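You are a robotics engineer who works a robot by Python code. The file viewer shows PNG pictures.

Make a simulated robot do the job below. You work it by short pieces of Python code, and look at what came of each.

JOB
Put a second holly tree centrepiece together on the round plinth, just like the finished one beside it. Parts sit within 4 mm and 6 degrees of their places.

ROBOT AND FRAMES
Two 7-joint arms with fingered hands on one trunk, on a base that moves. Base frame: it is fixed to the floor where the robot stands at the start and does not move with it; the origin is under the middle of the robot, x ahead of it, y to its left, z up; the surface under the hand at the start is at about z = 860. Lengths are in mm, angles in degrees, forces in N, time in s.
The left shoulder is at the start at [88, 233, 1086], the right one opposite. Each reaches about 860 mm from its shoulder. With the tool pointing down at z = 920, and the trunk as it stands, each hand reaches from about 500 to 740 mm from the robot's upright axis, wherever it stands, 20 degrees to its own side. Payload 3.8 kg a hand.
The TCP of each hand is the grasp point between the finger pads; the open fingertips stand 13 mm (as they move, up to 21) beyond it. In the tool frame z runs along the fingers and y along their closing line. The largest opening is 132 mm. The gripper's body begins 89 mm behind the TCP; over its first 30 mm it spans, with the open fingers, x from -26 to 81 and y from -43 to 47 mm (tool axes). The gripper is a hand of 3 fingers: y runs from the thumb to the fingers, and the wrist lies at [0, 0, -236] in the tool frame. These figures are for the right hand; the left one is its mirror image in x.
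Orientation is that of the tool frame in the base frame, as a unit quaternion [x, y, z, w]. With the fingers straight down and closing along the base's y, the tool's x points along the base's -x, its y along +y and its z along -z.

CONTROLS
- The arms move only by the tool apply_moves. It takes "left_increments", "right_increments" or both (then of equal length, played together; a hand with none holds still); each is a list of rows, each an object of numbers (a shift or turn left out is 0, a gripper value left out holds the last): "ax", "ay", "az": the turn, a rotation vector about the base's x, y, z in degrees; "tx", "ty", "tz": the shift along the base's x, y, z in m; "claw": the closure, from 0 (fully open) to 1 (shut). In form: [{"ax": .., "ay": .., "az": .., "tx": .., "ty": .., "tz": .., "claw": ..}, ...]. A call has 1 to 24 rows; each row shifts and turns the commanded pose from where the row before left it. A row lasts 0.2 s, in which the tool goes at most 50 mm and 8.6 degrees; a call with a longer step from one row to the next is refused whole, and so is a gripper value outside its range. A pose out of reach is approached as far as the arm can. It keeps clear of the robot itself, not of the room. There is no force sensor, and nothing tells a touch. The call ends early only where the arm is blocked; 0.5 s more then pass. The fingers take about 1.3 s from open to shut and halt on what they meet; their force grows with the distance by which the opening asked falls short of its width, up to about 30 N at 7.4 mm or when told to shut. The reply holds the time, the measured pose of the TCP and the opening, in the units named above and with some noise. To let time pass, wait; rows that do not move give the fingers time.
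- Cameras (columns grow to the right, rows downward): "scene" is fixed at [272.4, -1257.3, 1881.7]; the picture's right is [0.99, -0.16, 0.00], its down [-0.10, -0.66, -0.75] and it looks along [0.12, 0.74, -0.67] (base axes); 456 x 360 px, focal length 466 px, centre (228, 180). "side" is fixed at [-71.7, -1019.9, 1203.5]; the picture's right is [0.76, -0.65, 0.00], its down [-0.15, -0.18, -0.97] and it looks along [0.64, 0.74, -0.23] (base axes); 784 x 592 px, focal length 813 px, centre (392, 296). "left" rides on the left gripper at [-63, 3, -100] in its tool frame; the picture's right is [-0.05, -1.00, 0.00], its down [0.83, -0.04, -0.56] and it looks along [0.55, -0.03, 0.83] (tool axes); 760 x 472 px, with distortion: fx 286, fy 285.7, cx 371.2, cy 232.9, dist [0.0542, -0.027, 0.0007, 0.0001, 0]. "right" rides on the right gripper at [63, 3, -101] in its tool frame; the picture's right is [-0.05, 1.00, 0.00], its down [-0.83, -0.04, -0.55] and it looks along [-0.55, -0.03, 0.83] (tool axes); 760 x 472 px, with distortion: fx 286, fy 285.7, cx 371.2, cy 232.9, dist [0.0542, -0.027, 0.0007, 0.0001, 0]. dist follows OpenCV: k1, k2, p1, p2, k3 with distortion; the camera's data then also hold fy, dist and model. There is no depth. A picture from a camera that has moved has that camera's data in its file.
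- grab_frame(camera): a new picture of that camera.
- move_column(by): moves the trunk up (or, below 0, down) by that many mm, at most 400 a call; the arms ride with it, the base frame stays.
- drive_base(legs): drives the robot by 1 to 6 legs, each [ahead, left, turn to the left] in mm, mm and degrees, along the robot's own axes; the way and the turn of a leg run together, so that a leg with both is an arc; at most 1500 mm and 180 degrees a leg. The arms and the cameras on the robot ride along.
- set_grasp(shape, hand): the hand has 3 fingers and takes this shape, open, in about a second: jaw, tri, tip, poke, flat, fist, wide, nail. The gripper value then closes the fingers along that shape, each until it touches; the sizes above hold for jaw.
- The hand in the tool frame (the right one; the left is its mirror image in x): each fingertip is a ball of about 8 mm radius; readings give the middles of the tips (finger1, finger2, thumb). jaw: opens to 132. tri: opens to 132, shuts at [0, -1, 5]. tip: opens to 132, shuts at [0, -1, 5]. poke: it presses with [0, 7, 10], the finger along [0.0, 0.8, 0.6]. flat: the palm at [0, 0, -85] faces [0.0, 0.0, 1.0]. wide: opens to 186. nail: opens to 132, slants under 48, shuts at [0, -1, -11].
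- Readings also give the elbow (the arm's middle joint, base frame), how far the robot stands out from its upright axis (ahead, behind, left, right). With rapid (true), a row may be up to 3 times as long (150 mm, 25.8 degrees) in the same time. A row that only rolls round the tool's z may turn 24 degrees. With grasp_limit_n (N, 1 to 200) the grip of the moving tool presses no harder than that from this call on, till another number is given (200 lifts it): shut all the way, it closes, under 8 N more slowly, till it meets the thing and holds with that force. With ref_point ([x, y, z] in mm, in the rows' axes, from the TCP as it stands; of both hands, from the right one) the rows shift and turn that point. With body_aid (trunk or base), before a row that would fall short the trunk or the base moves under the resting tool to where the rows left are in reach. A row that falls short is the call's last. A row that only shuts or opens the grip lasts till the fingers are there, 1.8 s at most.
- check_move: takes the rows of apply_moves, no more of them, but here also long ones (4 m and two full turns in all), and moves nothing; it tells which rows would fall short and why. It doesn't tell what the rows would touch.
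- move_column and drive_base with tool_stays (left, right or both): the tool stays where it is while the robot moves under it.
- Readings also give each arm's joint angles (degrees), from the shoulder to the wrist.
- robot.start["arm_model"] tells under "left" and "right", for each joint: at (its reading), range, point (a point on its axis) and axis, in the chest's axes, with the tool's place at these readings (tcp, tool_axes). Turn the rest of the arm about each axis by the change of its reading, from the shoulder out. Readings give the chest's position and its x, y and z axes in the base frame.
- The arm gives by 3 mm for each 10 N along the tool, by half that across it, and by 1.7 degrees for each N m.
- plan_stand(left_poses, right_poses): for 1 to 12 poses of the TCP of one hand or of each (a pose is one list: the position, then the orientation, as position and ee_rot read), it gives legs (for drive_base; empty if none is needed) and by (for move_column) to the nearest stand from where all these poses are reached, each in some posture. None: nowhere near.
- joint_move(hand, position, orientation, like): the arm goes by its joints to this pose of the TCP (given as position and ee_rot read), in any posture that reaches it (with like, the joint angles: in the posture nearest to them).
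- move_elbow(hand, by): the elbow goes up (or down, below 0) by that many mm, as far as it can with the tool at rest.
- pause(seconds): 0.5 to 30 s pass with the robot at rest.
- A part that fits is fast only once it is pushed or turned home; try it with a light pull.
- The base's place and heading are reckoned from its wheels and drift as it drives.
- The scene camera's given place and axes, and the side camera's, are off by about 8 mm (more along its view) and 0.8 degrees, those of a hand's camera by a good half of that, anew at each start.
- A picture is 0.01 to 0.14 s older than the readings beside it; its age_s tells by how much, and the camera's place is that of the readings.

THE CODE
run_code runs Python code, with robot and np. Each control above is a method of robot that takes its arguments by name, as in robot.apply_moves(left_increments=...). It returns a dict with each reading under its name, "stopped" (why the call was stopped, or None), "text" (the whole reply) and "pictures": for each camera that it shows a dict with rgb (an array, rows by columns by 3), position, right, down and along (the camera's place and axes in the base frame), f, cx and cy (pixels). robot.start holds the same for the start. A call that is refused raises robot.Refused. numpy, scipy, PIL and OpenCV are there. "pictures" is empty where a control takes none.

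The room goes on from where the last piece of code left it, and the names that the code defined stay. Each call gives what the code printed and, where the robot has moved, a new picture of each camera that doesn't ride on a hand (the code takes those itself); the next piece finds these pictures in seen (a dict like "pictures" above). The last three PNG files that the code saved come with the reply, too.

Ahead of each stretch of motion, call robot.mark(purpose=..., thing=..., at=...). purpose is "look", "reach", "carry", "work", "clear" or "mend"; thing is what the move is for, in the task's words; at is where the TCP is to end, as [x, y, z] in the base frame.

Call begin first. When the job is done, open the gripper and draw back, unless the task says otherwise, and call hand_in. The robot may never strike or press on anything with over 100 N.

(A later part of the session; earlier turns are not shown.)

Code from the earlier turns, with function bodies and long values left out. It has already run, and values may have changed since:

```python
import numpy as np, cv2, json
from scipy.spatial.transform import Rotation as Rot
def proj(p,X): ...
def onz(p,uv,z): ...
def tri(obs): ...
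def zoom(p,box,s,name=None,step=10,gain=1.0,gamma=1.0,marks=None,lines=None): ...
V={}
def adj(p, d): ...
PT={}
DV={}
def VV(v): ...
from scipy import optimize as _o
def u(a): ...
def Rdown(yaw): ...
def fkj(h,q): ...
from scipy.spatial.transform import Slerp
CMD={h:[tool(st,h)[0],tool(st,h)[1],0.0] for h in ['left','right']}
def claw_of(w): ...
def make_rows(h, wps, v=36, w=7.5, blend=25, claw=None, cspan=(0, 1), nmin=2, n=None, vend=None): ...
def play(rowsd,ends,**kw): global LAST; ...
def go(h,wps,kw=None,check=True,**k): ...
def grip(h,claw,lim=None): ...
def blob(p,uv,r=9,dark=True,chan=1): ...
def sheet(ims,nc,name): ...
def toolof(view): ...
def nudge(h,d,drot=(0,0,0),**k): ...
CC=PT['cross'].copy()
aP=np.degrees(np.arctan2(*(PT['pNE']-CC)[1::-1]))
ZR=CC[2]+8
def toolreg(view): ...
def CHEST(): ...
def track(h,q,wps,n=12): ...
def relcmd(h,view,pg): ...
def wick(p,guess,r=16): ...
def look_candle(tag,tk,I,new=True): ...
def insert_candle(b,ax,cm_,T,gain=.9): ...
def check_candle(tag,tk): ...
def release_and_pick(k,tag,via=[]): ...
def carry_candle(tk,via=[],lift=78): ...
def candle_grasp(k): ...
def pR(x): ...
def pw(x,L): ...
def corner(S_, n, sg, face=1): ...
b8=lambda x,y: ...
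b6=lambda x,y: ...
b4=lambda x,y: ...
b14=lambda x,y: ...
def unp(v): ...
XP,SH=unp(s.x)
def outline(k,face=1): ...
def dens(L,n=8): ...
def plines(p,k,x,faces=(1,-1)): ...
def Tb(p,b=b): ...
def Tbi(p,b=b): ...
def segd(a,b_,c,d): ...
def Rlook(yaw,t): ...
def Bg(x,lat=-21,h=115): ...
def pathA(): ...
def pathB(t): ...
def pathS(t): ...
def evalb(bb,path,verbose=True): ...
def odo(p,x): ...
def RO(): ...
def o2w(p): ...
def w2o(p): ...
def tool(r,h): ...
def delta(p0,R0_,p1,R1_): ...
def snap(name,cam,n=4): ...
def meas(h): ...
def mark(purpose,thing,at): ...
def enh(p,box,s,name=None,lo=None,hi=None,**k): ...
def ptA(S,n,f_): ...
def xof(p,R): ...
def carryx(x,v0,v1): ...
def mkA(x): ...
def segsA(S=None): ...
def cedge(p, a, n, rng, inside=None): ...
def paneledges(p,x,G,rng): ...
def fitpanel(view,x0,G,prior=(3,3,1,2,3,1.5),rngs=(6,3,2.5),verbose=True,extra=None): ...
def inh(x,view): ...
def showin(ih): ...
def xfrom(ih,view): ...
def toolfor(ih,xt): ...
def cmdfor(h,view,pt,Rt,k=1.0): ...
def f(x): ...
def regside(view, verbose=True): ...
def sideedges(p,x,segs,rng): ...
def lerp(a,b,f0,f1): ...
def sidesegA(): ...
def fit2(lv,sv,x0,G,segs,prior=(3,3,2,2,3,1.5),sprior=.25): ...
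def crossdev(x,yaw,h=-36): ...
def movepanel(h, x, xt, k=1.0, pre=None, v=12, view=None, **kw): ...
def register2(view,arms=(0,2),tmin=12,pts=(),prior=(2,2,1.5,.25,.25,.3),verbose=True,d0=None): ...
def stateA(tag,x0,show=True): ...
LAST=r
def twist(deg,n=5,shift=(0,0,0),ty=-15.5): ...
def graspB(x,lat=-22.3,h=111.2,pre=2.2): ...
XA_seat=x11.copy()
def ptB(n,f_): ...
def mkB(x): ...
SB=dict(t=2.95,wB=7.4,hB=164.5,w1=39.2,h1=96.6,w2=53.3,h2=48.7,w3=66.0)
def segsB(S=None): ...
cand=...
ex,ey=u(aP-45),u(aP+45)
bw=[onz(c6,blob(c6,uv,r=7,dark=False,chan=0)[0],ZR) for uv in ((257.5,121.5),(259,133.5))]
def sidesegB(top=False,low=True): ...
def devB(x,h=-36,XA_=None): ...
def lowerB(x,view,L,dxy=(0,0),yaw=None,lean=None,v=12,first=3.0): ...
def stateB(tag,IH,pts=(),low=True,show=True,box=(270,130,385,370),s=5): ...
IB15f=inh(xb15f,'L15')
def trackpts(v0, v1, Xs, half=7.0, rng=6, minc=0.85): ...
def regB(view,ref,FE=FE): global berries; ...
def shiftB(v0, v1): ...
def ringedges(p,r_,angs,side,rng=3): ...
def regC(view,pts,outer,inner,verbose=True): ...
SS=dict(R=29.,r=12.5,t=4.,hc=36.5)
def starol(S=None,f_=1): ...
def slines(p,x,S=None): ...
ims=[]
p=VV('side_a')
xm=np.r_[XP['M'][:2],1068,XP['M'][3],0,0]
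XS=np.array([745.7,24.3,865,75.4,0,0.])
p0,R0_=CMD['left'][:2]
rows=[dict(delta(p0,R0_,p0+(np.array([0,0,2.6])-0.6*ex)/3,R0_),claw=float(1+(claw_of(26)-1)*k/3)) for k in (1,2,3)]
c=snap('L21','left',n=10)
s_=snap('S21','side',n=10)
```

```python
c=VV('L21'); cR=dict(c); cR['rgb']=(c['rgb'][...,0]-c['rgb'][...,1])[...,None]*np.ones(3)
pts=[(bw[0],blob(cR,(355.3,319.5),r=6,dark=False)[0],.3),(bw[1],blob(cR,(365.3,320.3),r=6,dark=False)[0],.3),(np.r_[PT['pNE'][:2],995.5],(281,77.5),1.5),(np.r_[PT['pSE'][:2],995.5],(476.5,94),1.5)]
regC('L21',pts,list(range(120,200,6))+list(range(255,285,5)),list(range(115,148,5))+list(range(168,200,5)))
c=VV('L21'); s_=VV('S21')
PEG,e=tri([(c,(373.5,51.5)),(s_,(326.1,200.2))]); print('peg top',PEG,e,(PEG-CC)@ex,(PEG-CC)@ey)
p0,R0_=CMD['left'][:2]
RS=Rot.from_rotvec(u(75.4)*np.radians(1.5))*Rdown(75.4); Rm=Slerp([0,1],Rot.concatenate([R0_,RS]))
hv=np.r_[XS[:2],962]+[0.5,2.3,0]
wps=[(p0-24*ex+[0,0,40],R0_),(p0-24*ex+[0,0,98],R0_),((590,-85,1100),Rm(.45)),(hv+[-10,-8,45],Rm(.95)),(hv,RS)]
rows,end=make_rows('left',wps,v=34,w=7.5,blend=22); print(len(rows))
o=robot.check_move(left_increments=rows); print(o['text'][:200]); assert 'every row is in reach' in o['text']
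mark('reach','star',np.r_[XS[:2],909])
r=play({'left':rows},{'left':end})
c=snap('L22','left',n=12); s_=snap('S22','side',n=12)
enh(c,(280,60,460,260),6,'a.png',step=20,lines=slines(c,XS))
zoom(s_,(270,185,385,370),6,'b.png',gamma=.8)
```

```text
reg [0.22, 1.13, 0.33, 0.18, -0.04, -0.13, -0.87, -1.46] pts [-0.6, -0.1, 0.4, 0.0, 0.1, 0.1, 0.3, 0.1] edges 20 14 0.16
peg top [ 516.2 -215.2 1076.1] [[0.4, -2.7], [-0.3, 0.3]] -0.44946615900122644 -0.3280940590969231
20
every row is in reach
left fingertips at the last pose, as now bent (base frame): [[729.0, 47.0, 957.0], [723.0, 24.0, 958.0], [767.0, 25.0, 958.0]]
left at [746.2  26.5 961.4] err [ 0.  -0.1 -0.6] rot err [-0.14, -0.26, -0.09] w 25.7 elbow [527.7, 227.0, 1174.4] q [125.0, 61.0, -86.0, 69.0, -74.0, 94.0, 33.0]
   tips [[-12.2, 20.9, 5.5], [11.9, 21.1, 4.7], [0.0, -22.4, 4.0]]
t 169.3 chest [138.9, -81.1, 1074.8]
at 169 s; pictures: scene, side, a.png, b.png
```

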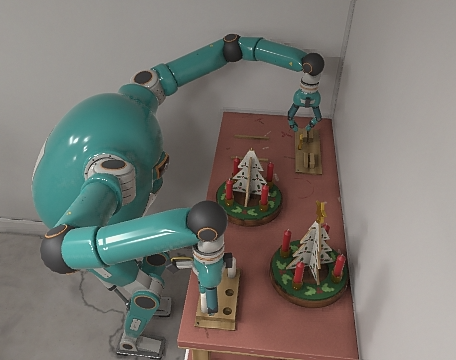

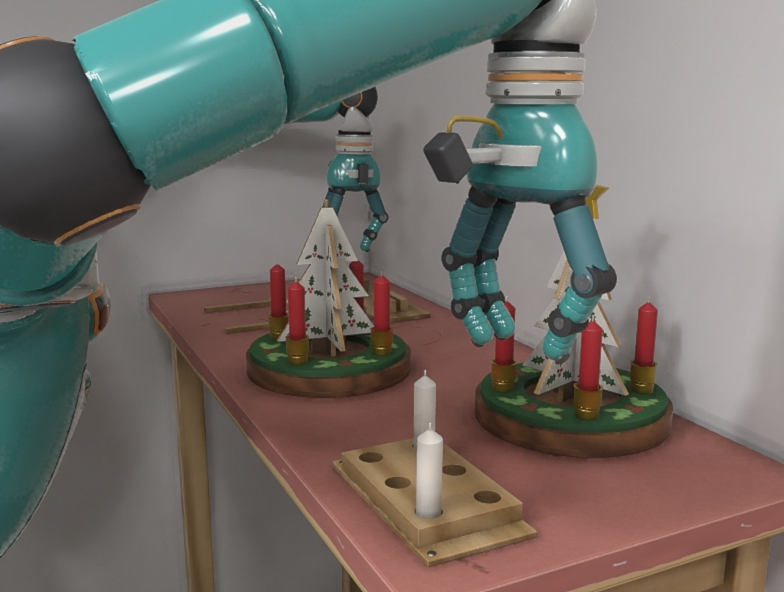

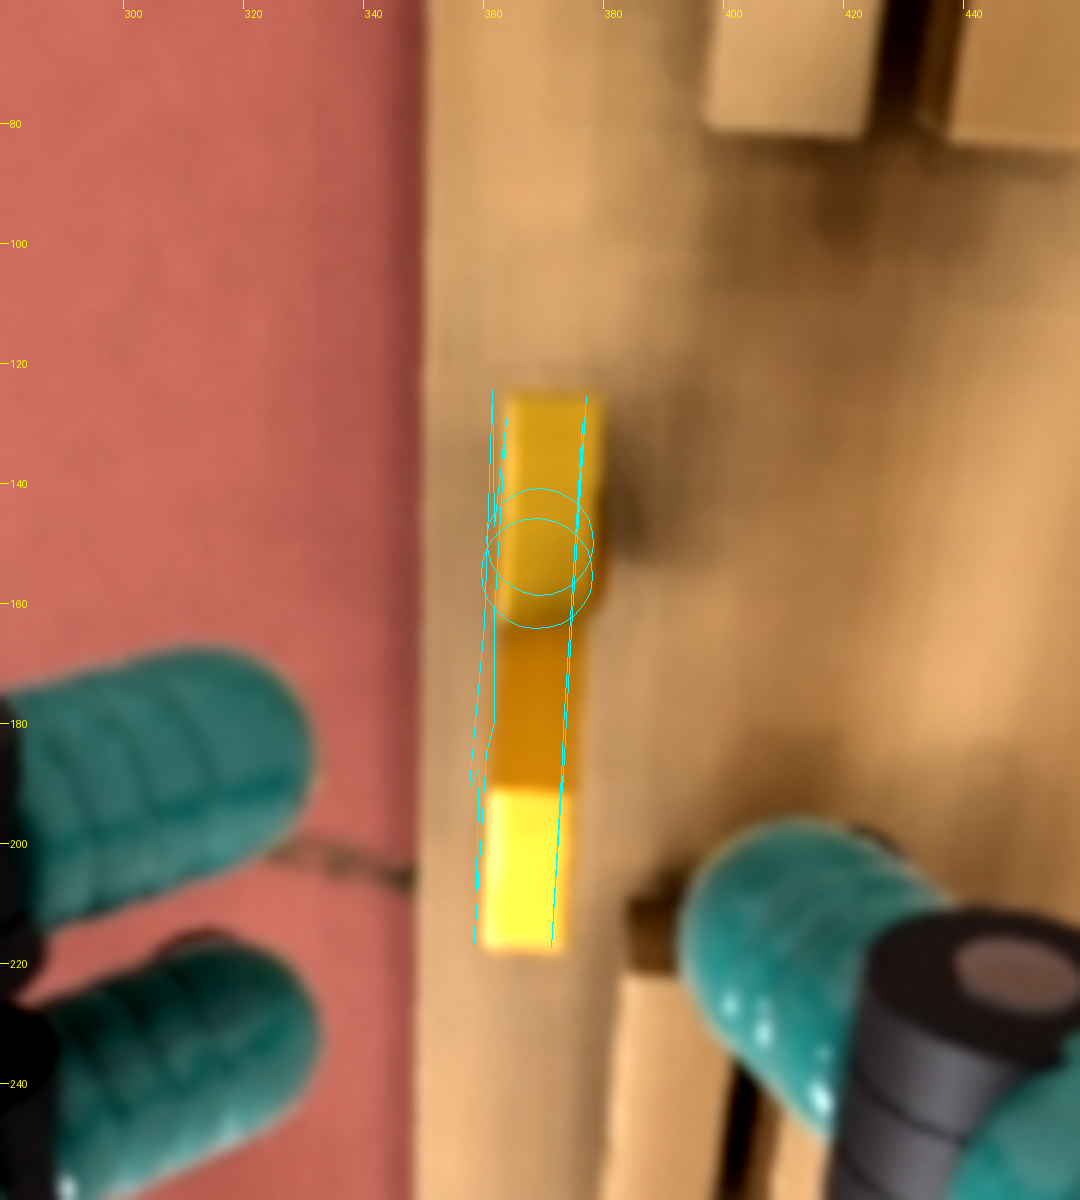

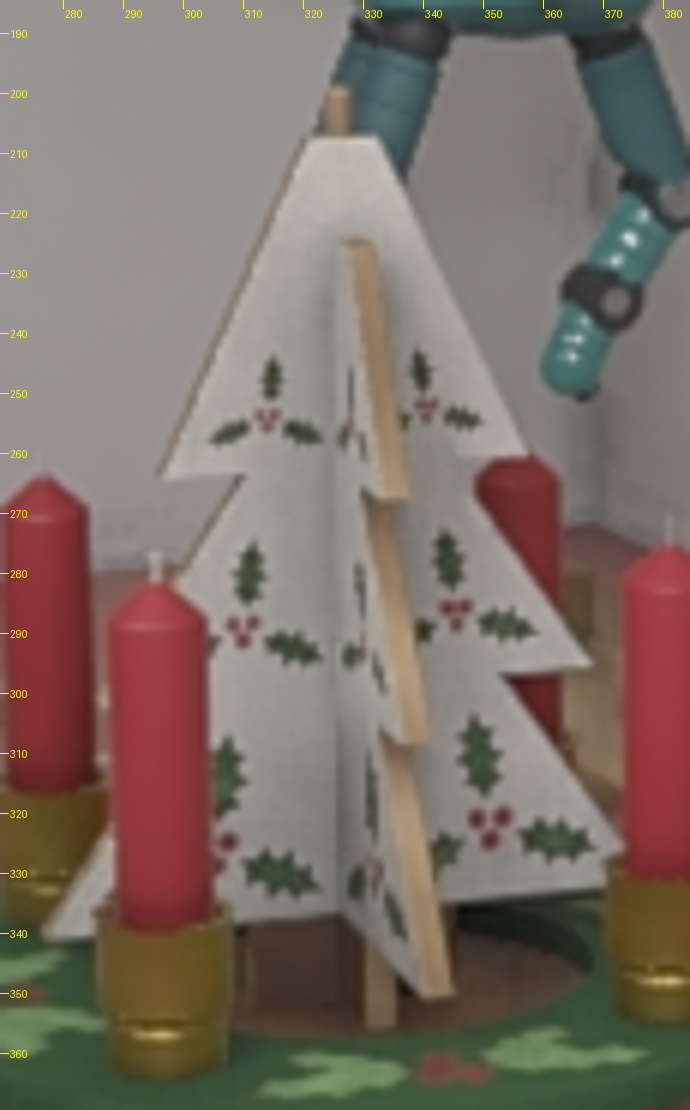

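```python
def ptS(n,f_):
    k={'top':0,'farin':1,'far':2,'near':8,'nearin':9,'nearleg':6,'farleg':4}[n]; return starol(SS,f_)[k]
def fitstar(view,O,x0,prior=(3,3,1,3,1.5,1)):
    c=VV(view); s=_o.least_squares(lambda x:np.r_[np.ravel([(proj(c,pw(x,ptS(n,f_)))[0]-uv)/sg for n,f_,uv,sg in O]),(x-x0)/np.array(prior)],x0)
    print(s.x.round(2).tolist(),s.fun[:-6].round(1).tolist()); return s.x
O=[('near',1,(363.4,124.6),.6),('near',-1,(379.7,125.3),.6),('nearin',0,(370,163.8),1),('top',1,(360.3,190.8),.6),('top',-1,(375.5,191.4),.6),('far',1,(359.8,218),.6),('far',-1,(373.6,218.6),.6)]
xs22=fitstar('L22',O,XS)
RS2=pR(xs22)*Rot.from_euler('x',1.5,degrees=True)*Rdown(0)
gS=pw(xs22,[0,0,39.5])-RS2.apply([0,-0.5,4.7]); tp=relcmd('left','L22',gS); print(tp-CMD['left'][0])
r=go('left',[(tp,RS2)],v=20,claw=claw_of(22))
c=snap('L23','left',n=12)
enh(c,(280,100,460,300),6,'a.png',step=10,lines=slines(c,xs22))
```

```text
[746.39, 23.63, 865.86, 75.43, 0.36, 0.84] [0.6, -0.0, -0.6, 0.4, -0.5, 0.4, -0.4, -0.2, 0.4, 0.3, 0.9, -0.6, -0.7, -0.4]
[  0.3  -2.1 -51.4]
left at [746.   22.9 911. ] err [-0.6 -1.7  0.4] rot err [0.19, -0.12, -0.2] w 20.4 elbow [533.7, 229.5, 1154.4] q [122.0, 60.0, -89.0, 71.0, -73.0, 88.0, 34.0]
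   tips [[-11.6, 19.7, 5.5], [12.3, 18.7, 5.7], [-0.4, -20.3, 3.9]]
t 170.6 chest [139.0, -81.1, 1074.6]
at 171 s; pictures: scene, side, a.png
```

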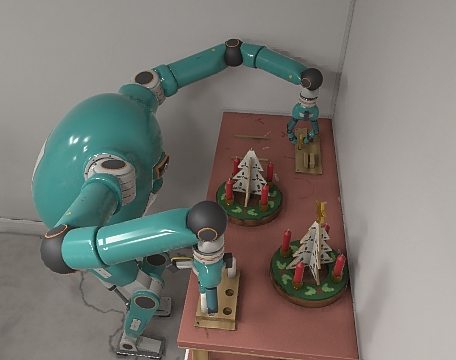

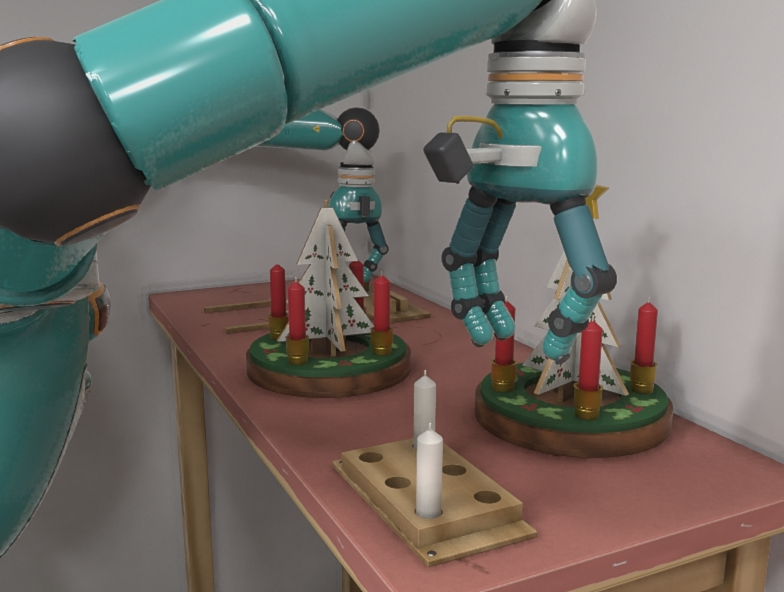

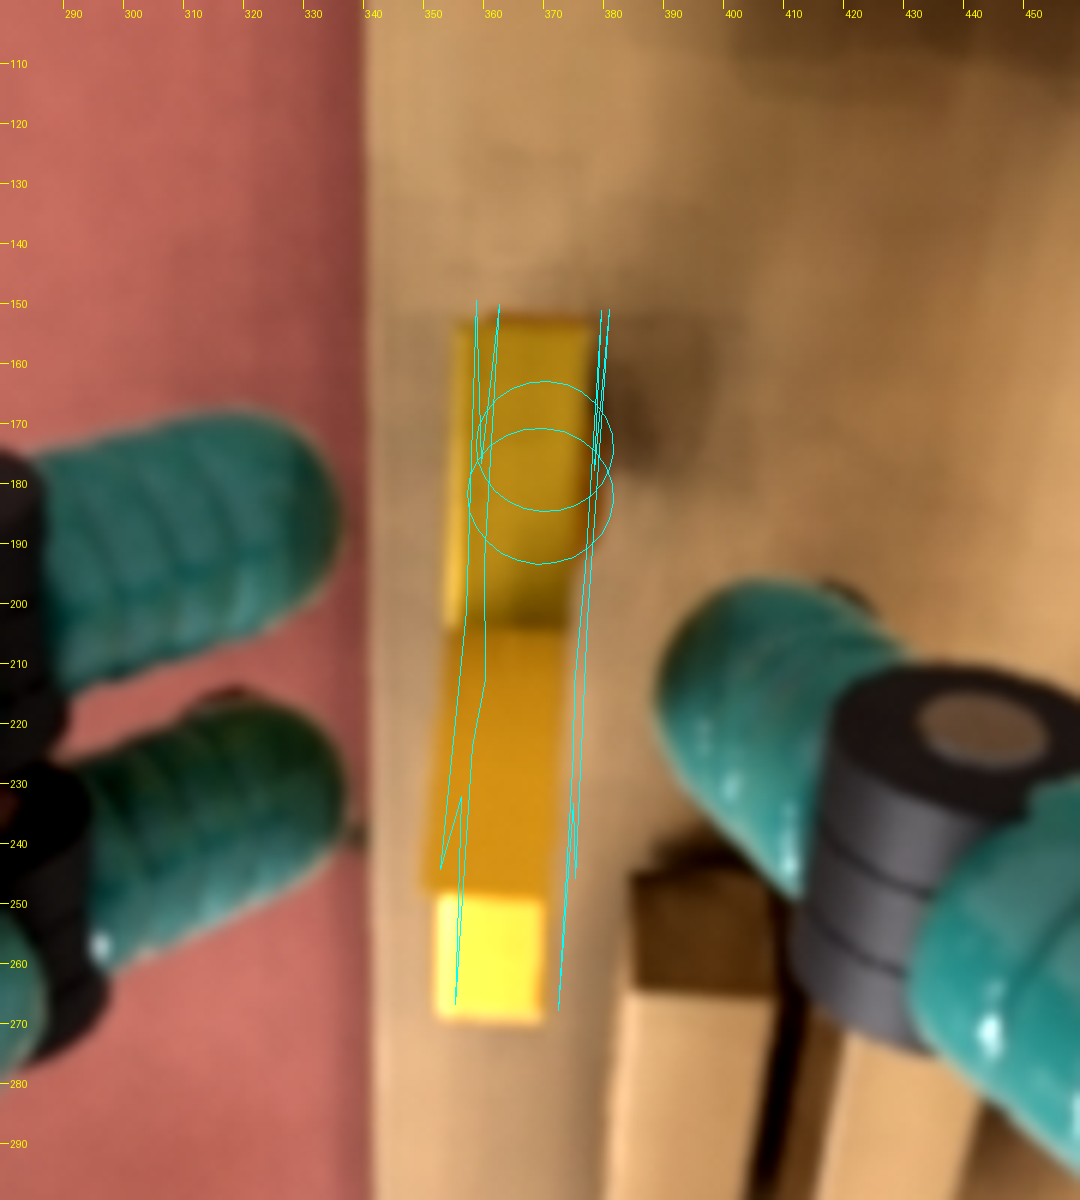

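```python
O3=[('near',1,(355.3,151.4),.6),('near',-1,(378.3,152.2),.6),('nearin',0,(363.7,204.3),1),('top',1,(349.5,248.3),.7),('top',-1,(372,249.2),.8),('far',1,(351.6,269.3),.6),('far',-1,(370,270.2),.6)]
xs23=fitstar('L23',O3,xs22,prior=(3,3,1,1,.7,.7))
p,R=toolreg('L23'); tips=np.array(LAST['left_fingertips']); T=pR(xs23).inv().apply(p+R.apply(tips)-xs23[:3])-[0,0,36.5]; print('tips from star centre',T.round(1).tolist())
IS23=inh(xs23,'L23'); showin(IS23)
if abs(T[:,0].mean())<1.5 and abs(T[:,2].mean()-3)<1.8 and abs(T[:2,1].mean()-7.8+T[2,1]+8.7)<2.4:
    grip('left',1.0,lim=12)
    c=snap('L24','left',n=12); enh(c,(280,100,460,300),6,'a.png',step=10,lines=slines(c,xfrom(IS23,'L24')))
```

```text
[745.03, 24.14, 867.7, 75.16, 0.65, 0.61] [0.2, -0.2, -0.4, 1.0, 0.4, -0.1, -0.3, -0.9, 0.1, -0.2, 1.1, -0.2, -0.7, 0.1]
tips from star centre [[9.8, 20.4, 1.1], [-14.1, 19.4, 1.0], [-1.3, -19.6, 1.9]]
in hand: origin [-1.86, -1.51, 42.71] trunk end [-1.92, -2.34, 80.7] rot [-1.26, -0.1, -0.14]
at 171 s; pictures: none, as the robot has not moved
```

```python
SS0=dict(SS)
def f(z):
    SS.update(R=z[12],r=z[13],t=z[14]); r=[]
    for v,O_,d in (('L22',O,np.zeros(6)),('L23',O3,z[6:12])):
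        c=adj(VV(v),d)
        for n,f_,uv,sg in O_: r+=list((proj(c,pw(z[:6],ptS(n,f_)))[0]-uv)/sg)
    return np.r_[r,(z[:6]-xs22)/[3,3,1.2,2,1.5,1],z[6:12]/[1.3,1.3,.8,.2,.2,.2],(z[12:]-[29,12.5,4])/[.6,.7,.4]]
s=_o.least_squares(f,np.r_[xs22,np.zeros(6),29,12.5,4]); f(s.x); print(s.x.round(2).tolist(),SS,s.fun[:28].round(1).tolist())
DV['L23']=s.x[6:12]; xs23=s.x[:6]
p,R=toolreg('L23'); T=pR(xs23).inv().apply(p+R.apply(tips)-xs23[:3])-[0,0,36.5]; print('tips from star centre',T.round(1).tolist())
d=pR(xs23).apply([-T[:,0].mean(),-(T[:2,1].mean()-7.8+T[2,1]+8.7)/2,3-T[:,2].mean()]); print(d)
assert np.linalg.norm(d)<3.5
p0,R0_=CMD['left'][:2]
rows=[dict(delta(p0,R0_,p0+d,R0_),claw=float(claw_of(16))),{'claw':1.0}]
r=play({'left':rows},{'left':[p0+d,R0_,1.0]},grasp_limit_n=12)
c=snap('L24','left',n=12); enh(c,(280,100,460,300),6,'a.png',step=10)
```

```text
[746.2, 24.06, 866.43, 75.28, 0.68, 0.68, 1.05, -0.85, 0.53, -0.0, 0.09, -0.02, 29.11, 12.59, 4.08] {'R': np.float64(29.10702392813306), 'r': np.float64(12.585349187236405), 't': np.float64(4.078164309195368), 'hc': 36.5} [0.4, -0.6, -0.2, -0.2, -0.5, 0.3, -0.6, 0.2, 0.9, 0.7, 0.3, -0.2, -0.8, -0.0, -0.2, -0.3, -0.2, 0.9, 0.4, -0.1, -0.5, -0.9, 0.5, -0.2, 0.9, 0.1, -0.4, 0.3]
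tips from star centre [[10.0, 20.4, 1.4], [-13.9, 19.3, 1.2], [-1.2, -19.7, 2.2]]
[1.  1.5 1.3]
left at [747.1  23.9 912.7] err [-0.4 -2.2  0.7] rot err [0.19, -0.12, -0.2] w 5.6 elbow [533.1, 233.0, 1156.3] q [122.0, 60.0, -89.0, 71.0, -73.0, 89.0, 33.0]
   tips [[-12.0, 10.7, 5.3], [12.7, 9.2, 5.5], [-0.5, -11.3, 4.4]]
t 171.9 chest [139.0, -81.2, 1074.6]
at 172 s; pictures: scene, side, a.png
```

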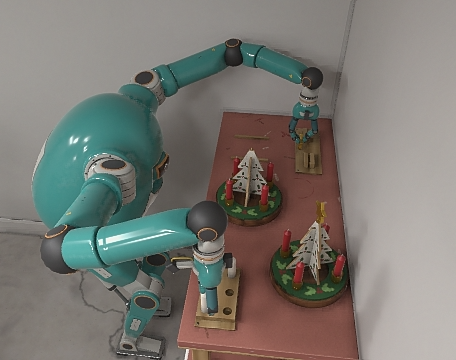

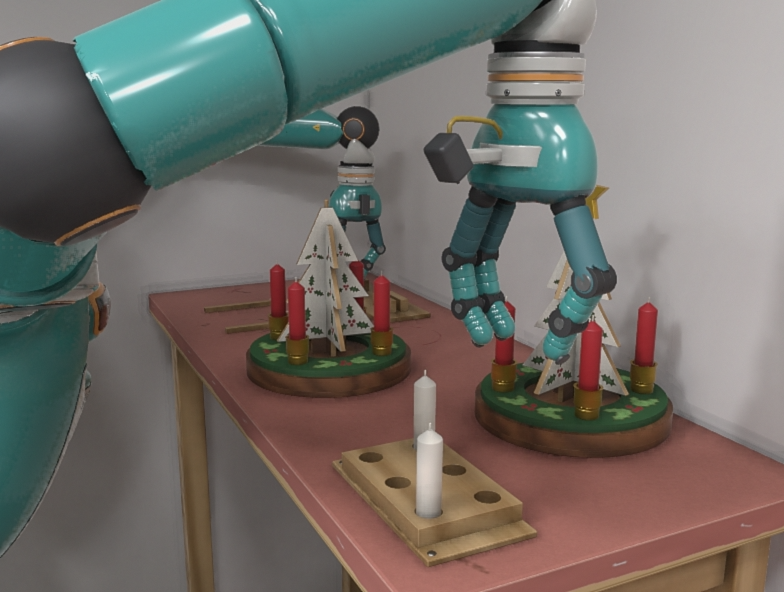

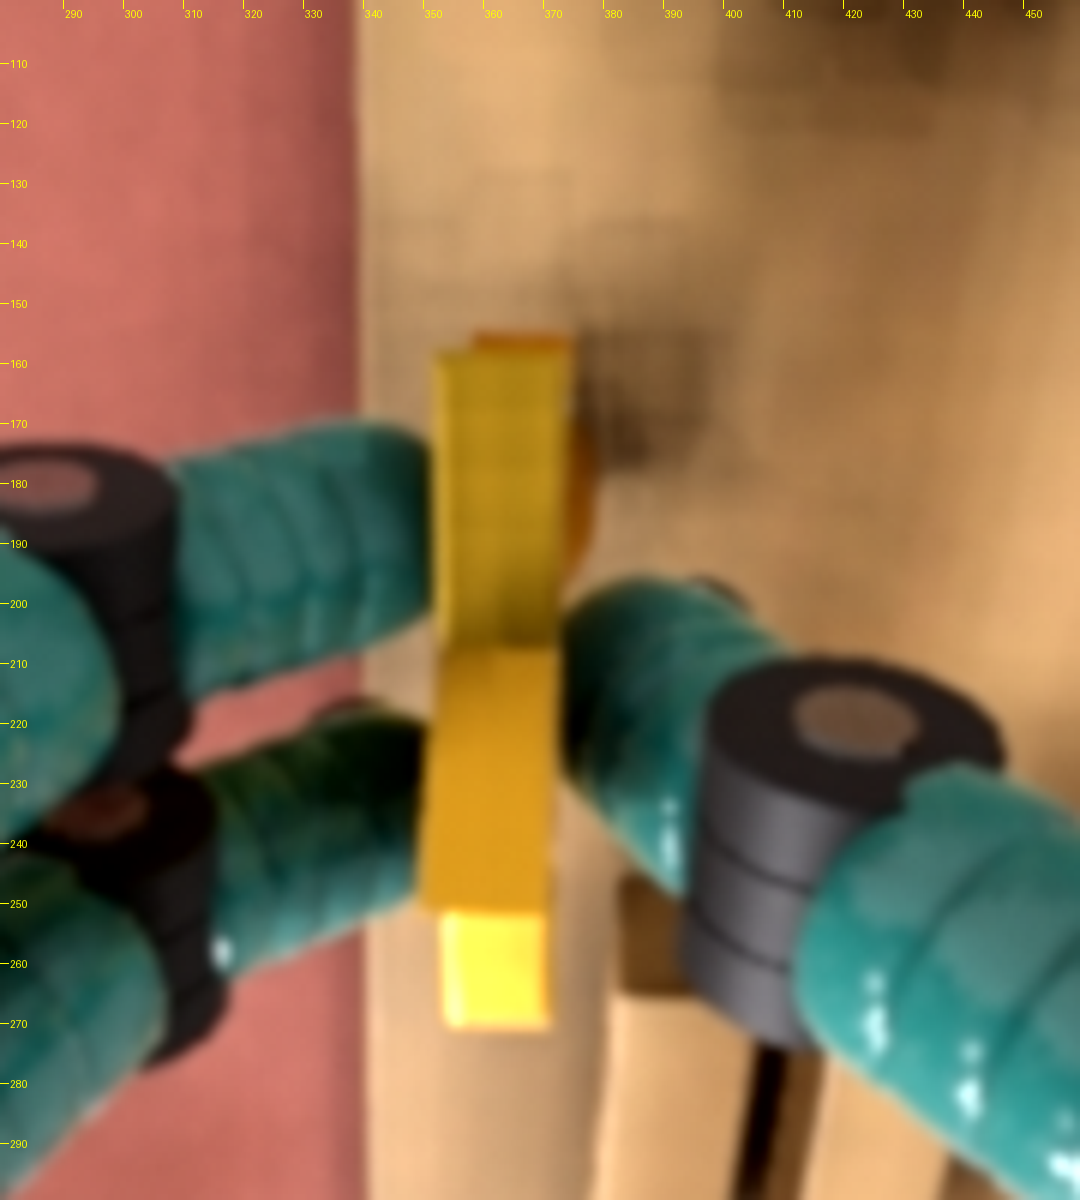

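```python
O4=[('near',1,(351.5,157.6),.6),('near',-1,(374.3,157.6),.7),('nearleg',1,(358.3,154.5),.7),('nearleg',-1,(375,154.8),.8),('nearin',0,(362.5,207.5),1),('top',1,(349,251.3),.6),('top',-1,(371.3,251.6),.7),('far',1,(353.3,271),.6),('far',-1,(371.3,271.2),.6)]
p3,R3=toolreg('L23'); p4,R4=toolof('L24')
x0=carryx(xs23,(p3+d,R3),(p4,R4))
xs24=fitstar('L24',O4,x0,prior=(2,2,.8,3,2,1.5)); IS=inh(xs24,'L24'); showin(IS)
YS=aP-45
xt=np.r_[PEG[:2],1077.6+7,YS,0,0]; pt,Rt=toolfor(IS,xt); p0,R0_=CMD['left'][:2]
Rc=Rt*R4.inv()*R0_; pc=pt+np.array([-0.8,1.2,0]); Rm=Slerp([0,1],Rot.concatenate([R0_,Rc])); up=pR(xs23).apply([0,0,1])
wps=[(p0+up*8,R0_),(p0+up*45,R0_),(p0*.55+pc*.45+[0,0,75],Rm(.5)),(p0*.13+pc*.87+[0,0,38],Rm(.92)),(pc+[0,0,10],Rc),(pc,Rc)]
rows,end=make_rows('left',wps,v=32,w=7,blend=22); print(len(rows),pc)
o=robot.check_move(left_increments=rows); print(o['text'][:300]); 
XB_seat=np.r_[CC[:2],903.1,YS,0,0]
obst=np.vstack([cand[:-3],pw(XA_seat,dens(outline('A',0))),pw(XB_seat,dens(outline('B',0)))]); ol=np.vstack([starol(SS,0),[[0,0,0],[6,0,0],[-6,0,0]]])
p,R=p0.copy(),R0_; cl=[]
for rw in rows:
    p=p+RO().apply([rw['tx'],rw['ty'],rw['tz']])*1000; R=Rot.from_rotvec(np.radians(RO().apply([rw['ax'],rw['ay'],rw['az']])))*R
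    W=p+R.apply(IS[0]+IS[1].apply(ol)); cl.append(int(np.linalg.norm(W[:,None]-obst[None],axis=2).min()))
print(cl)
qq=np.array(LAST['left_joint angles']); C=CHEST()
for w_ in wps:
    qq=track('left',qq,[(w2o(w_[0]),RO().inv()*w_[1])]); e=C[0]+C[1]@fkj('left',qq)[2][3]; print(qq.round(),'wall',int(447-.252*e[0]-.968*e[1]))
```

```text
[744.79, 24.76, 867.42, 77.12, 0.56, -0.08] [0.6, -0.9, 0.0, 0.2, -0.7, 0.2, -0.1, 0.4, 0.2, 0.3, -0.6, -0.0, -0.1, 0.6, 1.0, -0.4, -0.4, 0.2]
in hand: origin [0.23, -1.25, 44.65] trunk end [-0.3, -2.07, 82.63] rot [-1.25, -0.78, 1.93]
18 [ 516.3 -214.  1129.3]
every row is in reach
left fingertips at the last pose, as now bent (base frame): [[534.0, -208.0, 1125.0], [511.0, -200.0, 1125.0], [514.0, -223.0, 1126.0]]
[240, 240, 224, 202, 181, 162, 147, 134, 121, 110, 98, 90, 81, 66, 49, 26, 16, 6]
[122.  61. -89.  71. -73.  89.  33.] wall 88
[126.  61. -88.  68. -72.  93.  32.] wall 93
[138.  52. -79.  75. -66. 106.   5.] wall 150
[145.  38. -71.  72. -63. 111. -20.] wall 237
[147.  33. -70.  71. -62. 111. -23.] wall 265
[146.  33. -70.  73. -62. 110. -22.] wall 262
at 172 s; pictures: scene, side
```

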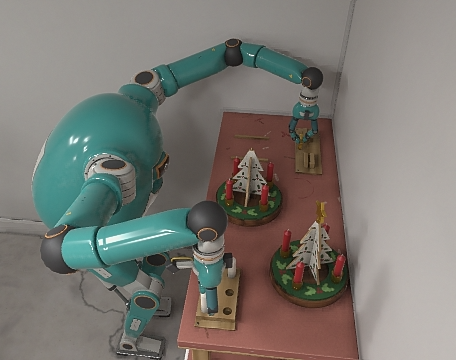

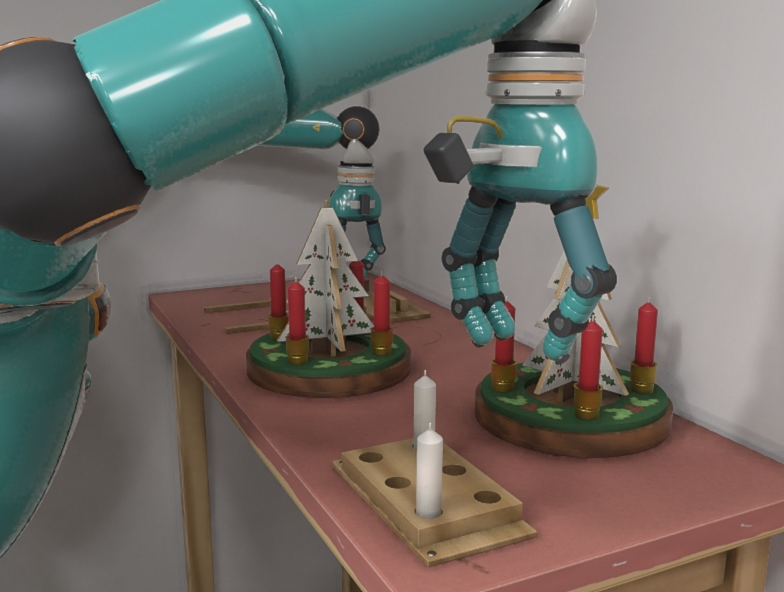

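```python
mark('carry','star',toolfor(IS,np.r_[PEG[:2],1067.7,YS,0,0])[0])
r=play({'left':rows},{'left':end})
c=snap('L25','left',n=12); s_=snap('S25','side',n=12); xs25=xfrom(IS,'L25'); print(xs25)
enh(c,(260,0,480,300),4,'a.png',step=10,lines=slines(c,xs25),marks=proj(c,[pw(XB_seat,[a,f_*2.95,h]) for a,h in ((66,0),(53.3,48.7),(39.2,96.6),(7.4,164.5)) for f_ in (1,-1)]))
sheet([zoom(s_,(295,135,360,220),11,lines=slines(s_,xs25),gamma=.8,step=5),zoom(s_,(295,135,360,220),11,gamma=.8,step=5)],2,'b.png')
```

```text
left at [ 517.1 -216.2 1130.1] err [ 0.8 -2.1  0.8] rot err [0.16, 0.02, 0.0] w 4.4 elbow [481.6, 60.8, 1277.6] q [149.0, 34.0, -76.0, 72.0, -58.0, 106.0, -25.0]
   tips [[-12.0, 10.7, 5.3], [12.7, 9.2, 5.5], [0.6, -10.1, 4.0]]
t 176.0 chest [139.1, -81.1, 1074.6]
[ 515.5 -213.3 1084.4  -21.2    0.2    0.2]
at 176 s; pictures: scene, side, a.png, b.png
```

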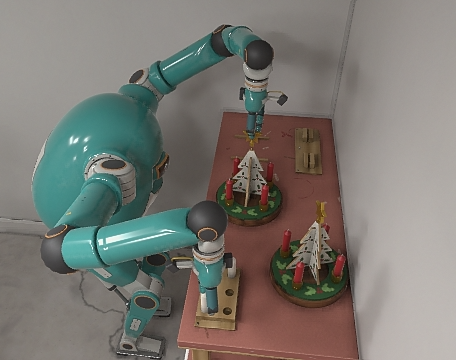

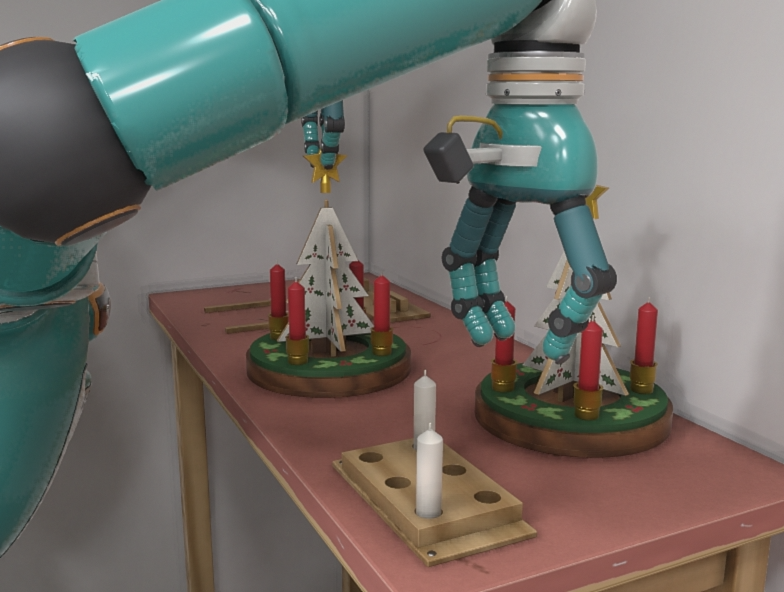

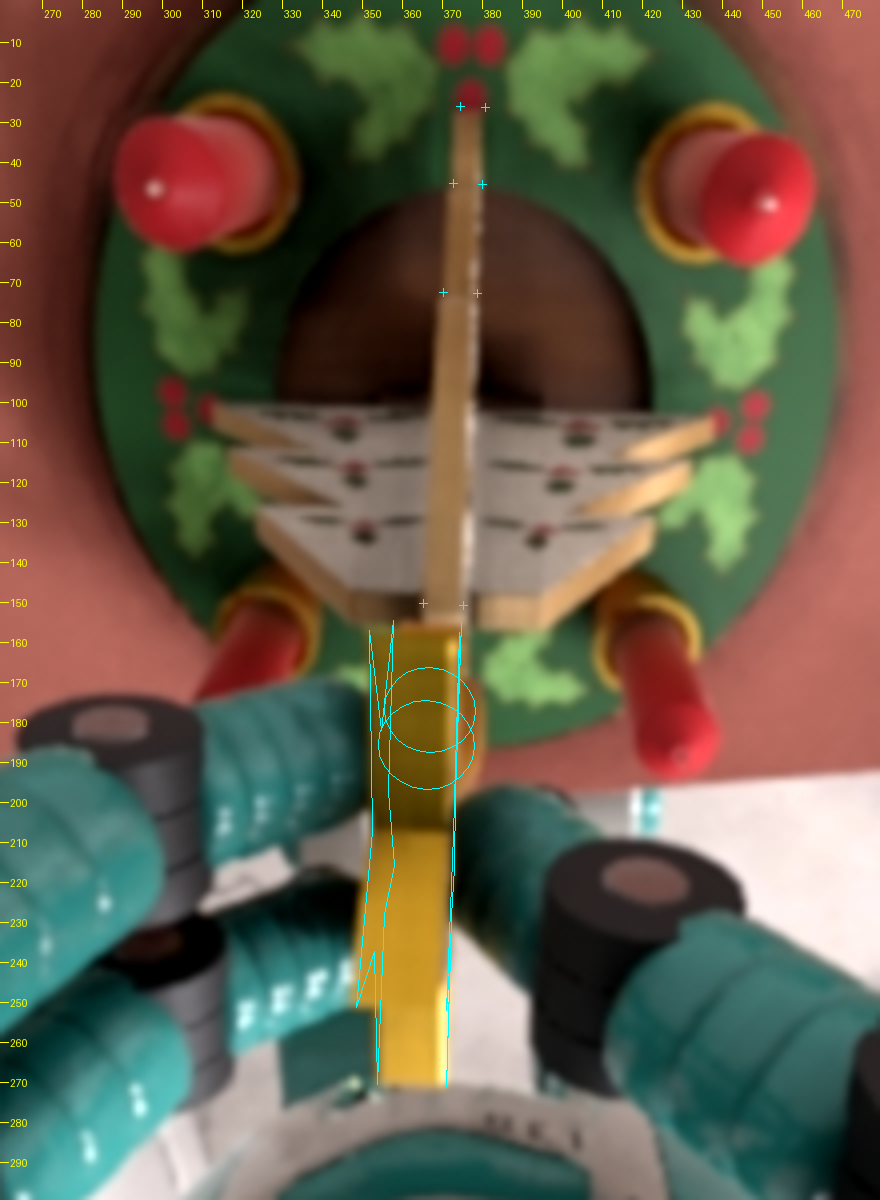

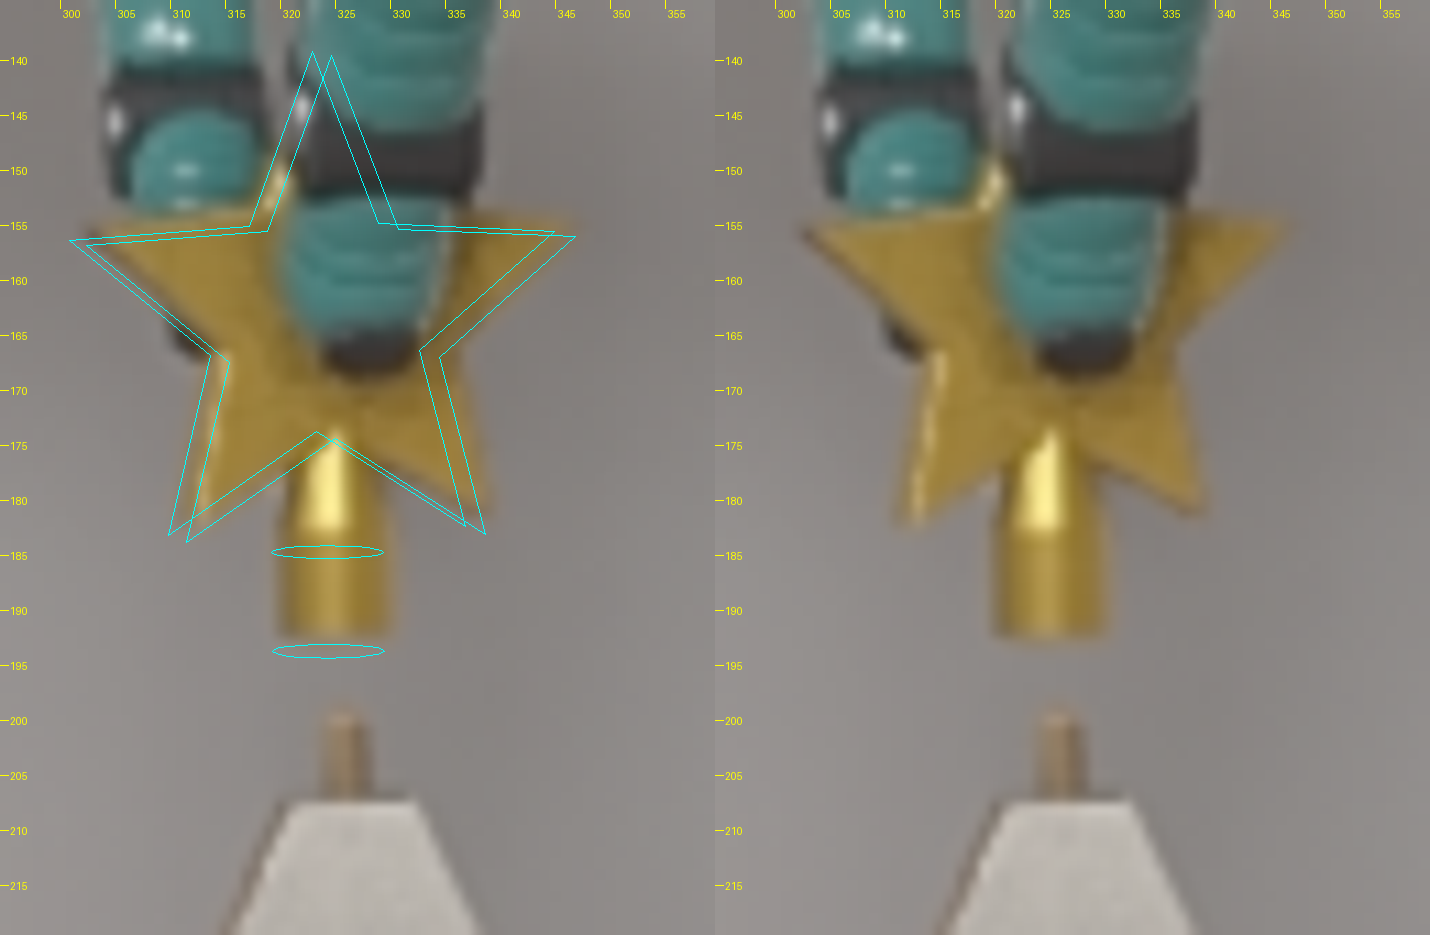

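```python
c=VV('L25'); cR=dict(c); cR['rgb']=(c['rgb'][...,0]-c['rgb'][...,1])[...,None]*np.ones(3)
def bpair(view,uvs,r=6):
    p=VV(view); q=dict(p); q['rgb']=(p['rgb'][...,0]-p['rgb'][...,1])[...,None]*np.ones(3); return [blob(q,uv,r=r,dark=False)[0] for uv in uvs]
be=[onz(VV('L6'),uv,ZR) for uv in bpair('L6',[(474,135),(471,146)],7)]
pts=[(X,uv,.4) for X,uv in zip(be,bpair('L25',[(382,10.8),(372.7,10.8)],5))]
print([(round((X-CC)@ex,1),round((X-CC)@ey,1)) for X in be],proj(c,be))
pts=sorted(pts,key=lambda t:0)
ee=regC('L25',[(np.r_[PT['pNE'][:2],995.5],(298,46.5),1.2),(np.r_[PT['pSE'][:2],995.5],(451.7,50.5),1.2)],list(range(50,100,6))+list(range(-135,-80,6))+[170,175,180],list(range(-95,-35,6))+list(range(-5,50,6)))
c=VV('L25')
GB=dict(long=[((SB['w1'],SB['h1']),(SB['wB'],SB['hB']),(.05,.97),14),((SB['w2'],SB['h2']),(21.9,SB['h1']),(.06,.5),4),((SB['w3'],0),(33.1,SB['h2']),(.15,.4),3)],tr=[((SB['w1'],SB['h1']),.5),((SB['w2'],SB['h2']),.5)],t=SB['t'])
xbs,es=fitpanel('L25',XB_seat,GB,prior=(.6,.6,.3,.6,.4,.4),rngs=(3,2,2))
for nm,X in (('fit',pw(xbs,[0,0,174])),('PEG',PEG)): print(nm,(X-CC)@ex,(X-CC)@ey,proj(c,X))
OA=[((15.33,2.95,145),None)]
enh(c,(335,135,405,215),14,'a.png',step=5,marks=list(es)+list(proj(c,[pw(xbs,[0,0,174])]+[pw(XA_seat,[a,f_*2.95,145]) for a in (15.33,4.8,-4.8,-15.33) for f_ in (1,-1)])))
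enh(c,(335,200,405,280),14,'b.png',step=5)
```

```text
[(np.float64(78.5), np.float64(4.1)), (np.float64(78.5), np.float64(-2.9))] [[374.    9.4]
 [381.6   9.6]]
reg [0.04, -0.15, 1.03, -0.01, -0.05, -0.1, -0.36, -1.25] pts [0.1, -0.2, 1.1, 0.0] edges 21 20 0.43
L25 x [516.72, -214.7, 903.08, -20.7, -0.05, -0.13] sd [0.46, 0.56, 0.3, 0.53, 0.17, 0.31] n 48 rms 0.69
fit -0.5242222811184059 0.4415787574170958 [[368.8 169.7]]
PEG -0.44946615900122644 -0.3280940590969231 [[370.2 169. ]]
at 176 s; pictures: a.png, b.png
```

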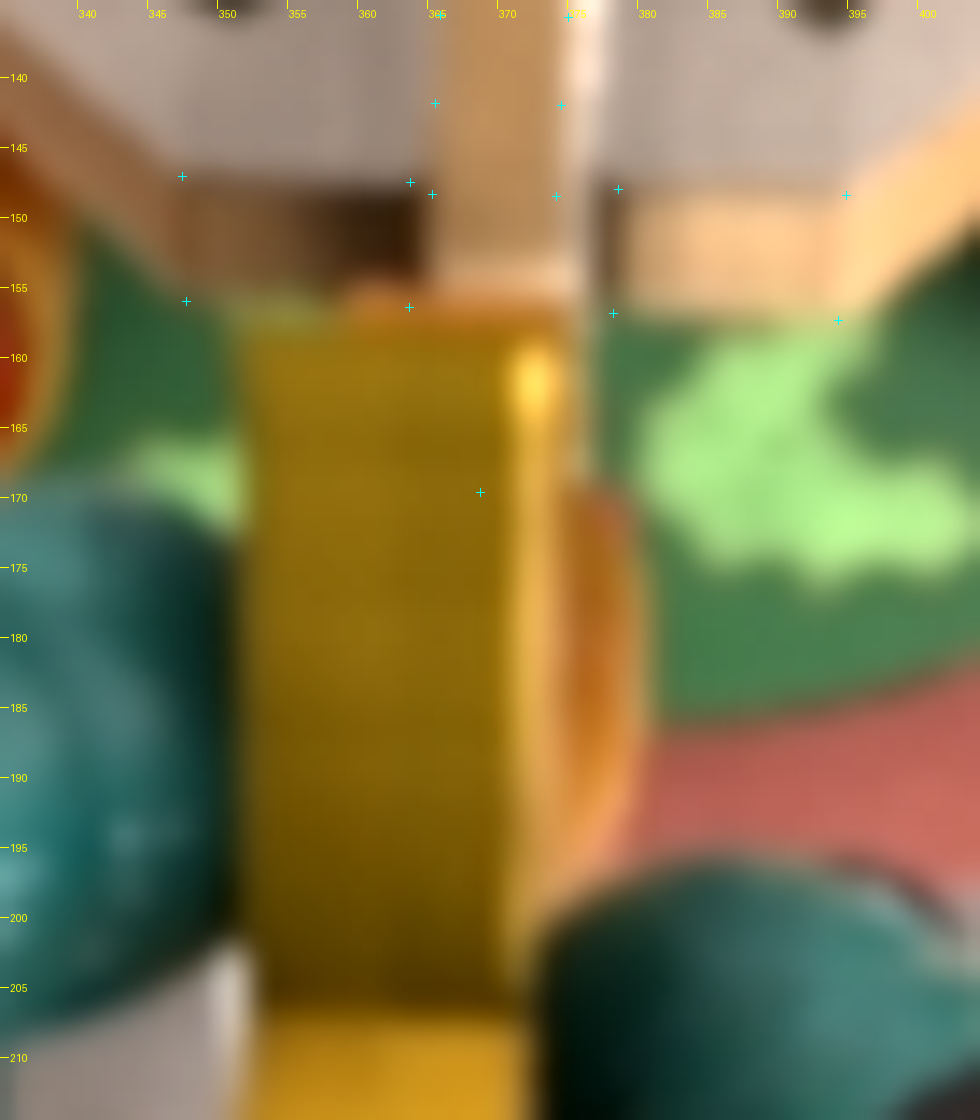

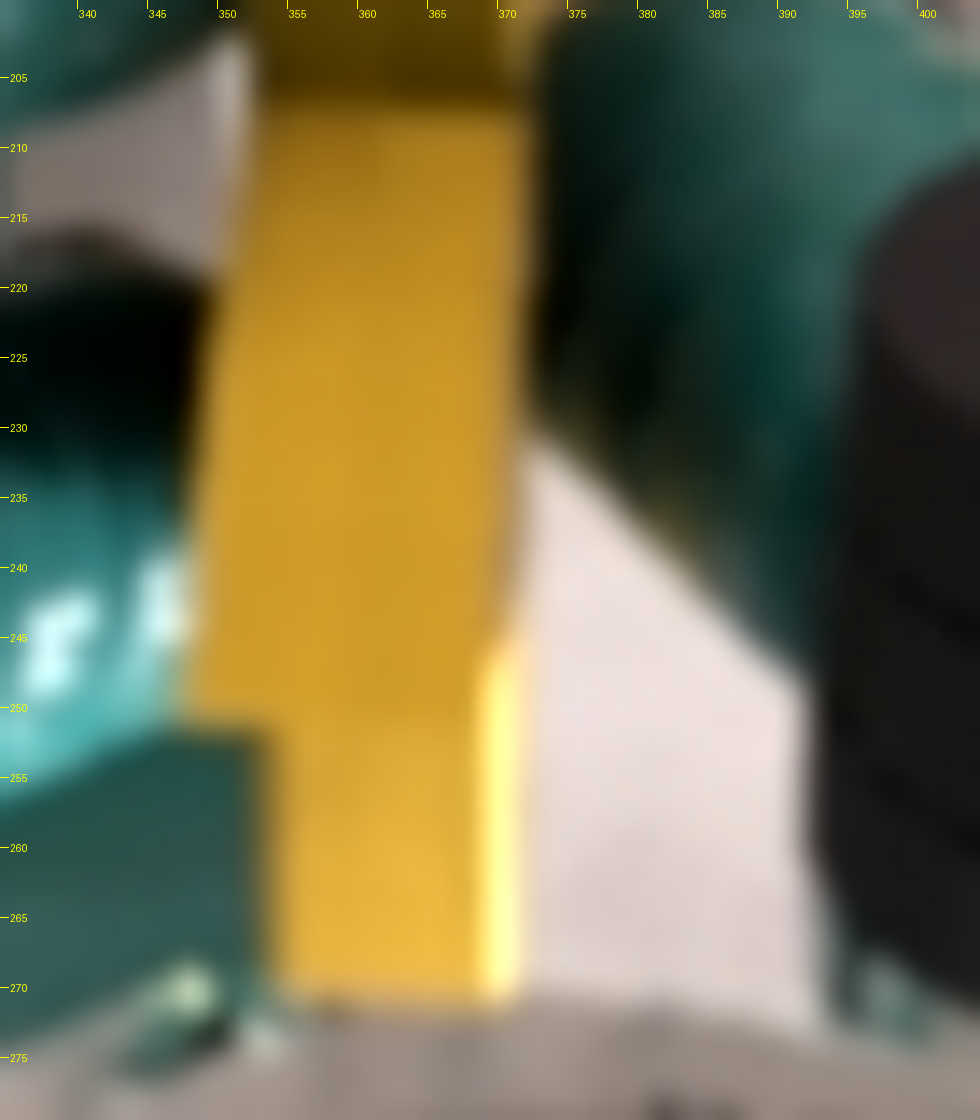

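```python
c=VV('L25'); s_=VV('S25')
O5_=[('near',1,(351.3,157.8),.6),('near',-1,(374.2,158),.7),('nearleg',1,(358.8,155.0),.7),('nearleg',-1,(375.3,155.4),.8),('nearin',0,(362.4,207.4),1),('top',1,(347.5,251.3),.6),('top',-1,(370.3,251.5),.8),('far',1,(353.8,271),.6),('far',-1,(371.3,271.3),.6)]
OS=[([0,0,0],(324.9,192.0),.25),([0,0,11.5],(324.8,182.3),.4),(ptS('far',-1),(303.3,155.6),.8),(ptS('near',-1),(347.2,154.8),.8),(ptS('farleg',-1),(312.6,182.7),.7),(ptS('nearleg',-1),(339.3,181.8),.7)]
def f(x):
    r=list(np.ravel([(proj(c,pw(x,ptS(n,f_)))[0]-uv)/sg for n,f_,uv,sg in O5_]))+list(np.ravel([(proj(s_,pw(x,L))[0]-uv)/sg for L,uv,sg in OS]))
    for h,col in ((0,380.3),(11,380.5)): r.append((proj(c,pw(x,[[6.5*np.cos(a),6.5*np.sin(a),h] for a in np.linspace(0,6.29,60)]))[:,0].max()-col)/.6)
    return np.r_[r,(x-xs25)/[3,3,3,3,2,2]]
s=_o.least_squares(f,xs25); xs25g=s.x; print(xs25g.round(2).tolist(),s.fun.round(1).tolist())
# peg: across from the panel's plane in the hand picture, along from the side picture
g=lambda z:np.r_[(proj(s_,z)[0]-(326.0,198.9))/.2,((z-CC)@ey-0.35)/.3]
PEG2=_o.least_squares(g,PEG).x; dd=PEG2-xs25g[:3]; print('peg',PEG2,'peg - collar: along %.2f across %.2f z %.2f'%(dd@ex,dd@ey,dd[2]))
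```

```text
[515.74, -214.29, 1086.15, -21.07, -0.75, 0.14] [0.1, -1.7, -0.3, -0.6, -0.1, -0.7, 0.8, -0.4, 0.1, 0.6, 0.0, 0.7, -0.1, 1.4, 0.4, 0.5, 0.1, 1.2, 0.2, 1.2, 0.0, 1.4, -0.6, -0.4, 0.0, -0.4, -0.9, -0.5, -0.2, -0.3, -0.1, -1.0, 0.1, -0.3, 0.6, 0.1, -0.5, -0.0]
peg [ 516.9 -214.7 1078. ] peg - collar: along 1.21 across 0.02 z -8.15
at 176 s; pictures: none, as the robot has not moved
```

```python
xt=np.r_[PEG2[:2],xs25g[2]-3.5,-21.3,-0.1,0]
pc,Rc=movepanel('left',xs25g,xt,view='L25'); IS25=inh(xs25g,'L25')
r=go('left',[(pc,Rc),(pc-[0,0,8.7],Rc)],v=3.5,blend=2,check=False)
c=snap('L26','left',n=10); s_=snap('S26','side',n=10); print(np.abs(V['L26']['rgb'][160:270,352:372]-V['L25']['rgb'][160:270,352:372]).mean())
xe=xt.copy(); xe[2]-=8.7
sheet([zoom(s_,(295,145,360,230),11,lines=slines(s_,xe),gamma=.8,step=5),enh(c,(320,130,410,285),6,step=10,lines=slines(c,xfrom(IS25,'L26')))],2,'b.png')
```

```text
left at [ 516.6 -217.3 1118.5] err [-0.5 -2.4  1.4] rot err [-0.05, -0.16, 0.2] w 4.4 elbow [486.3, 62.9, 1272.1] q [148.0, 34.0, -77.0, 74.0, -59.0, 105.0, -24.0]
   tips [[-12.0, 10.7, 5.3], [12.7, 9.2, 5.5], [0.6, -10.1, 4.0]]
t 177.4 chest [139.0, -81.1, 1074.6]
1.2403560606060606
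at 177 s; pictures: scene, side, b.png
```

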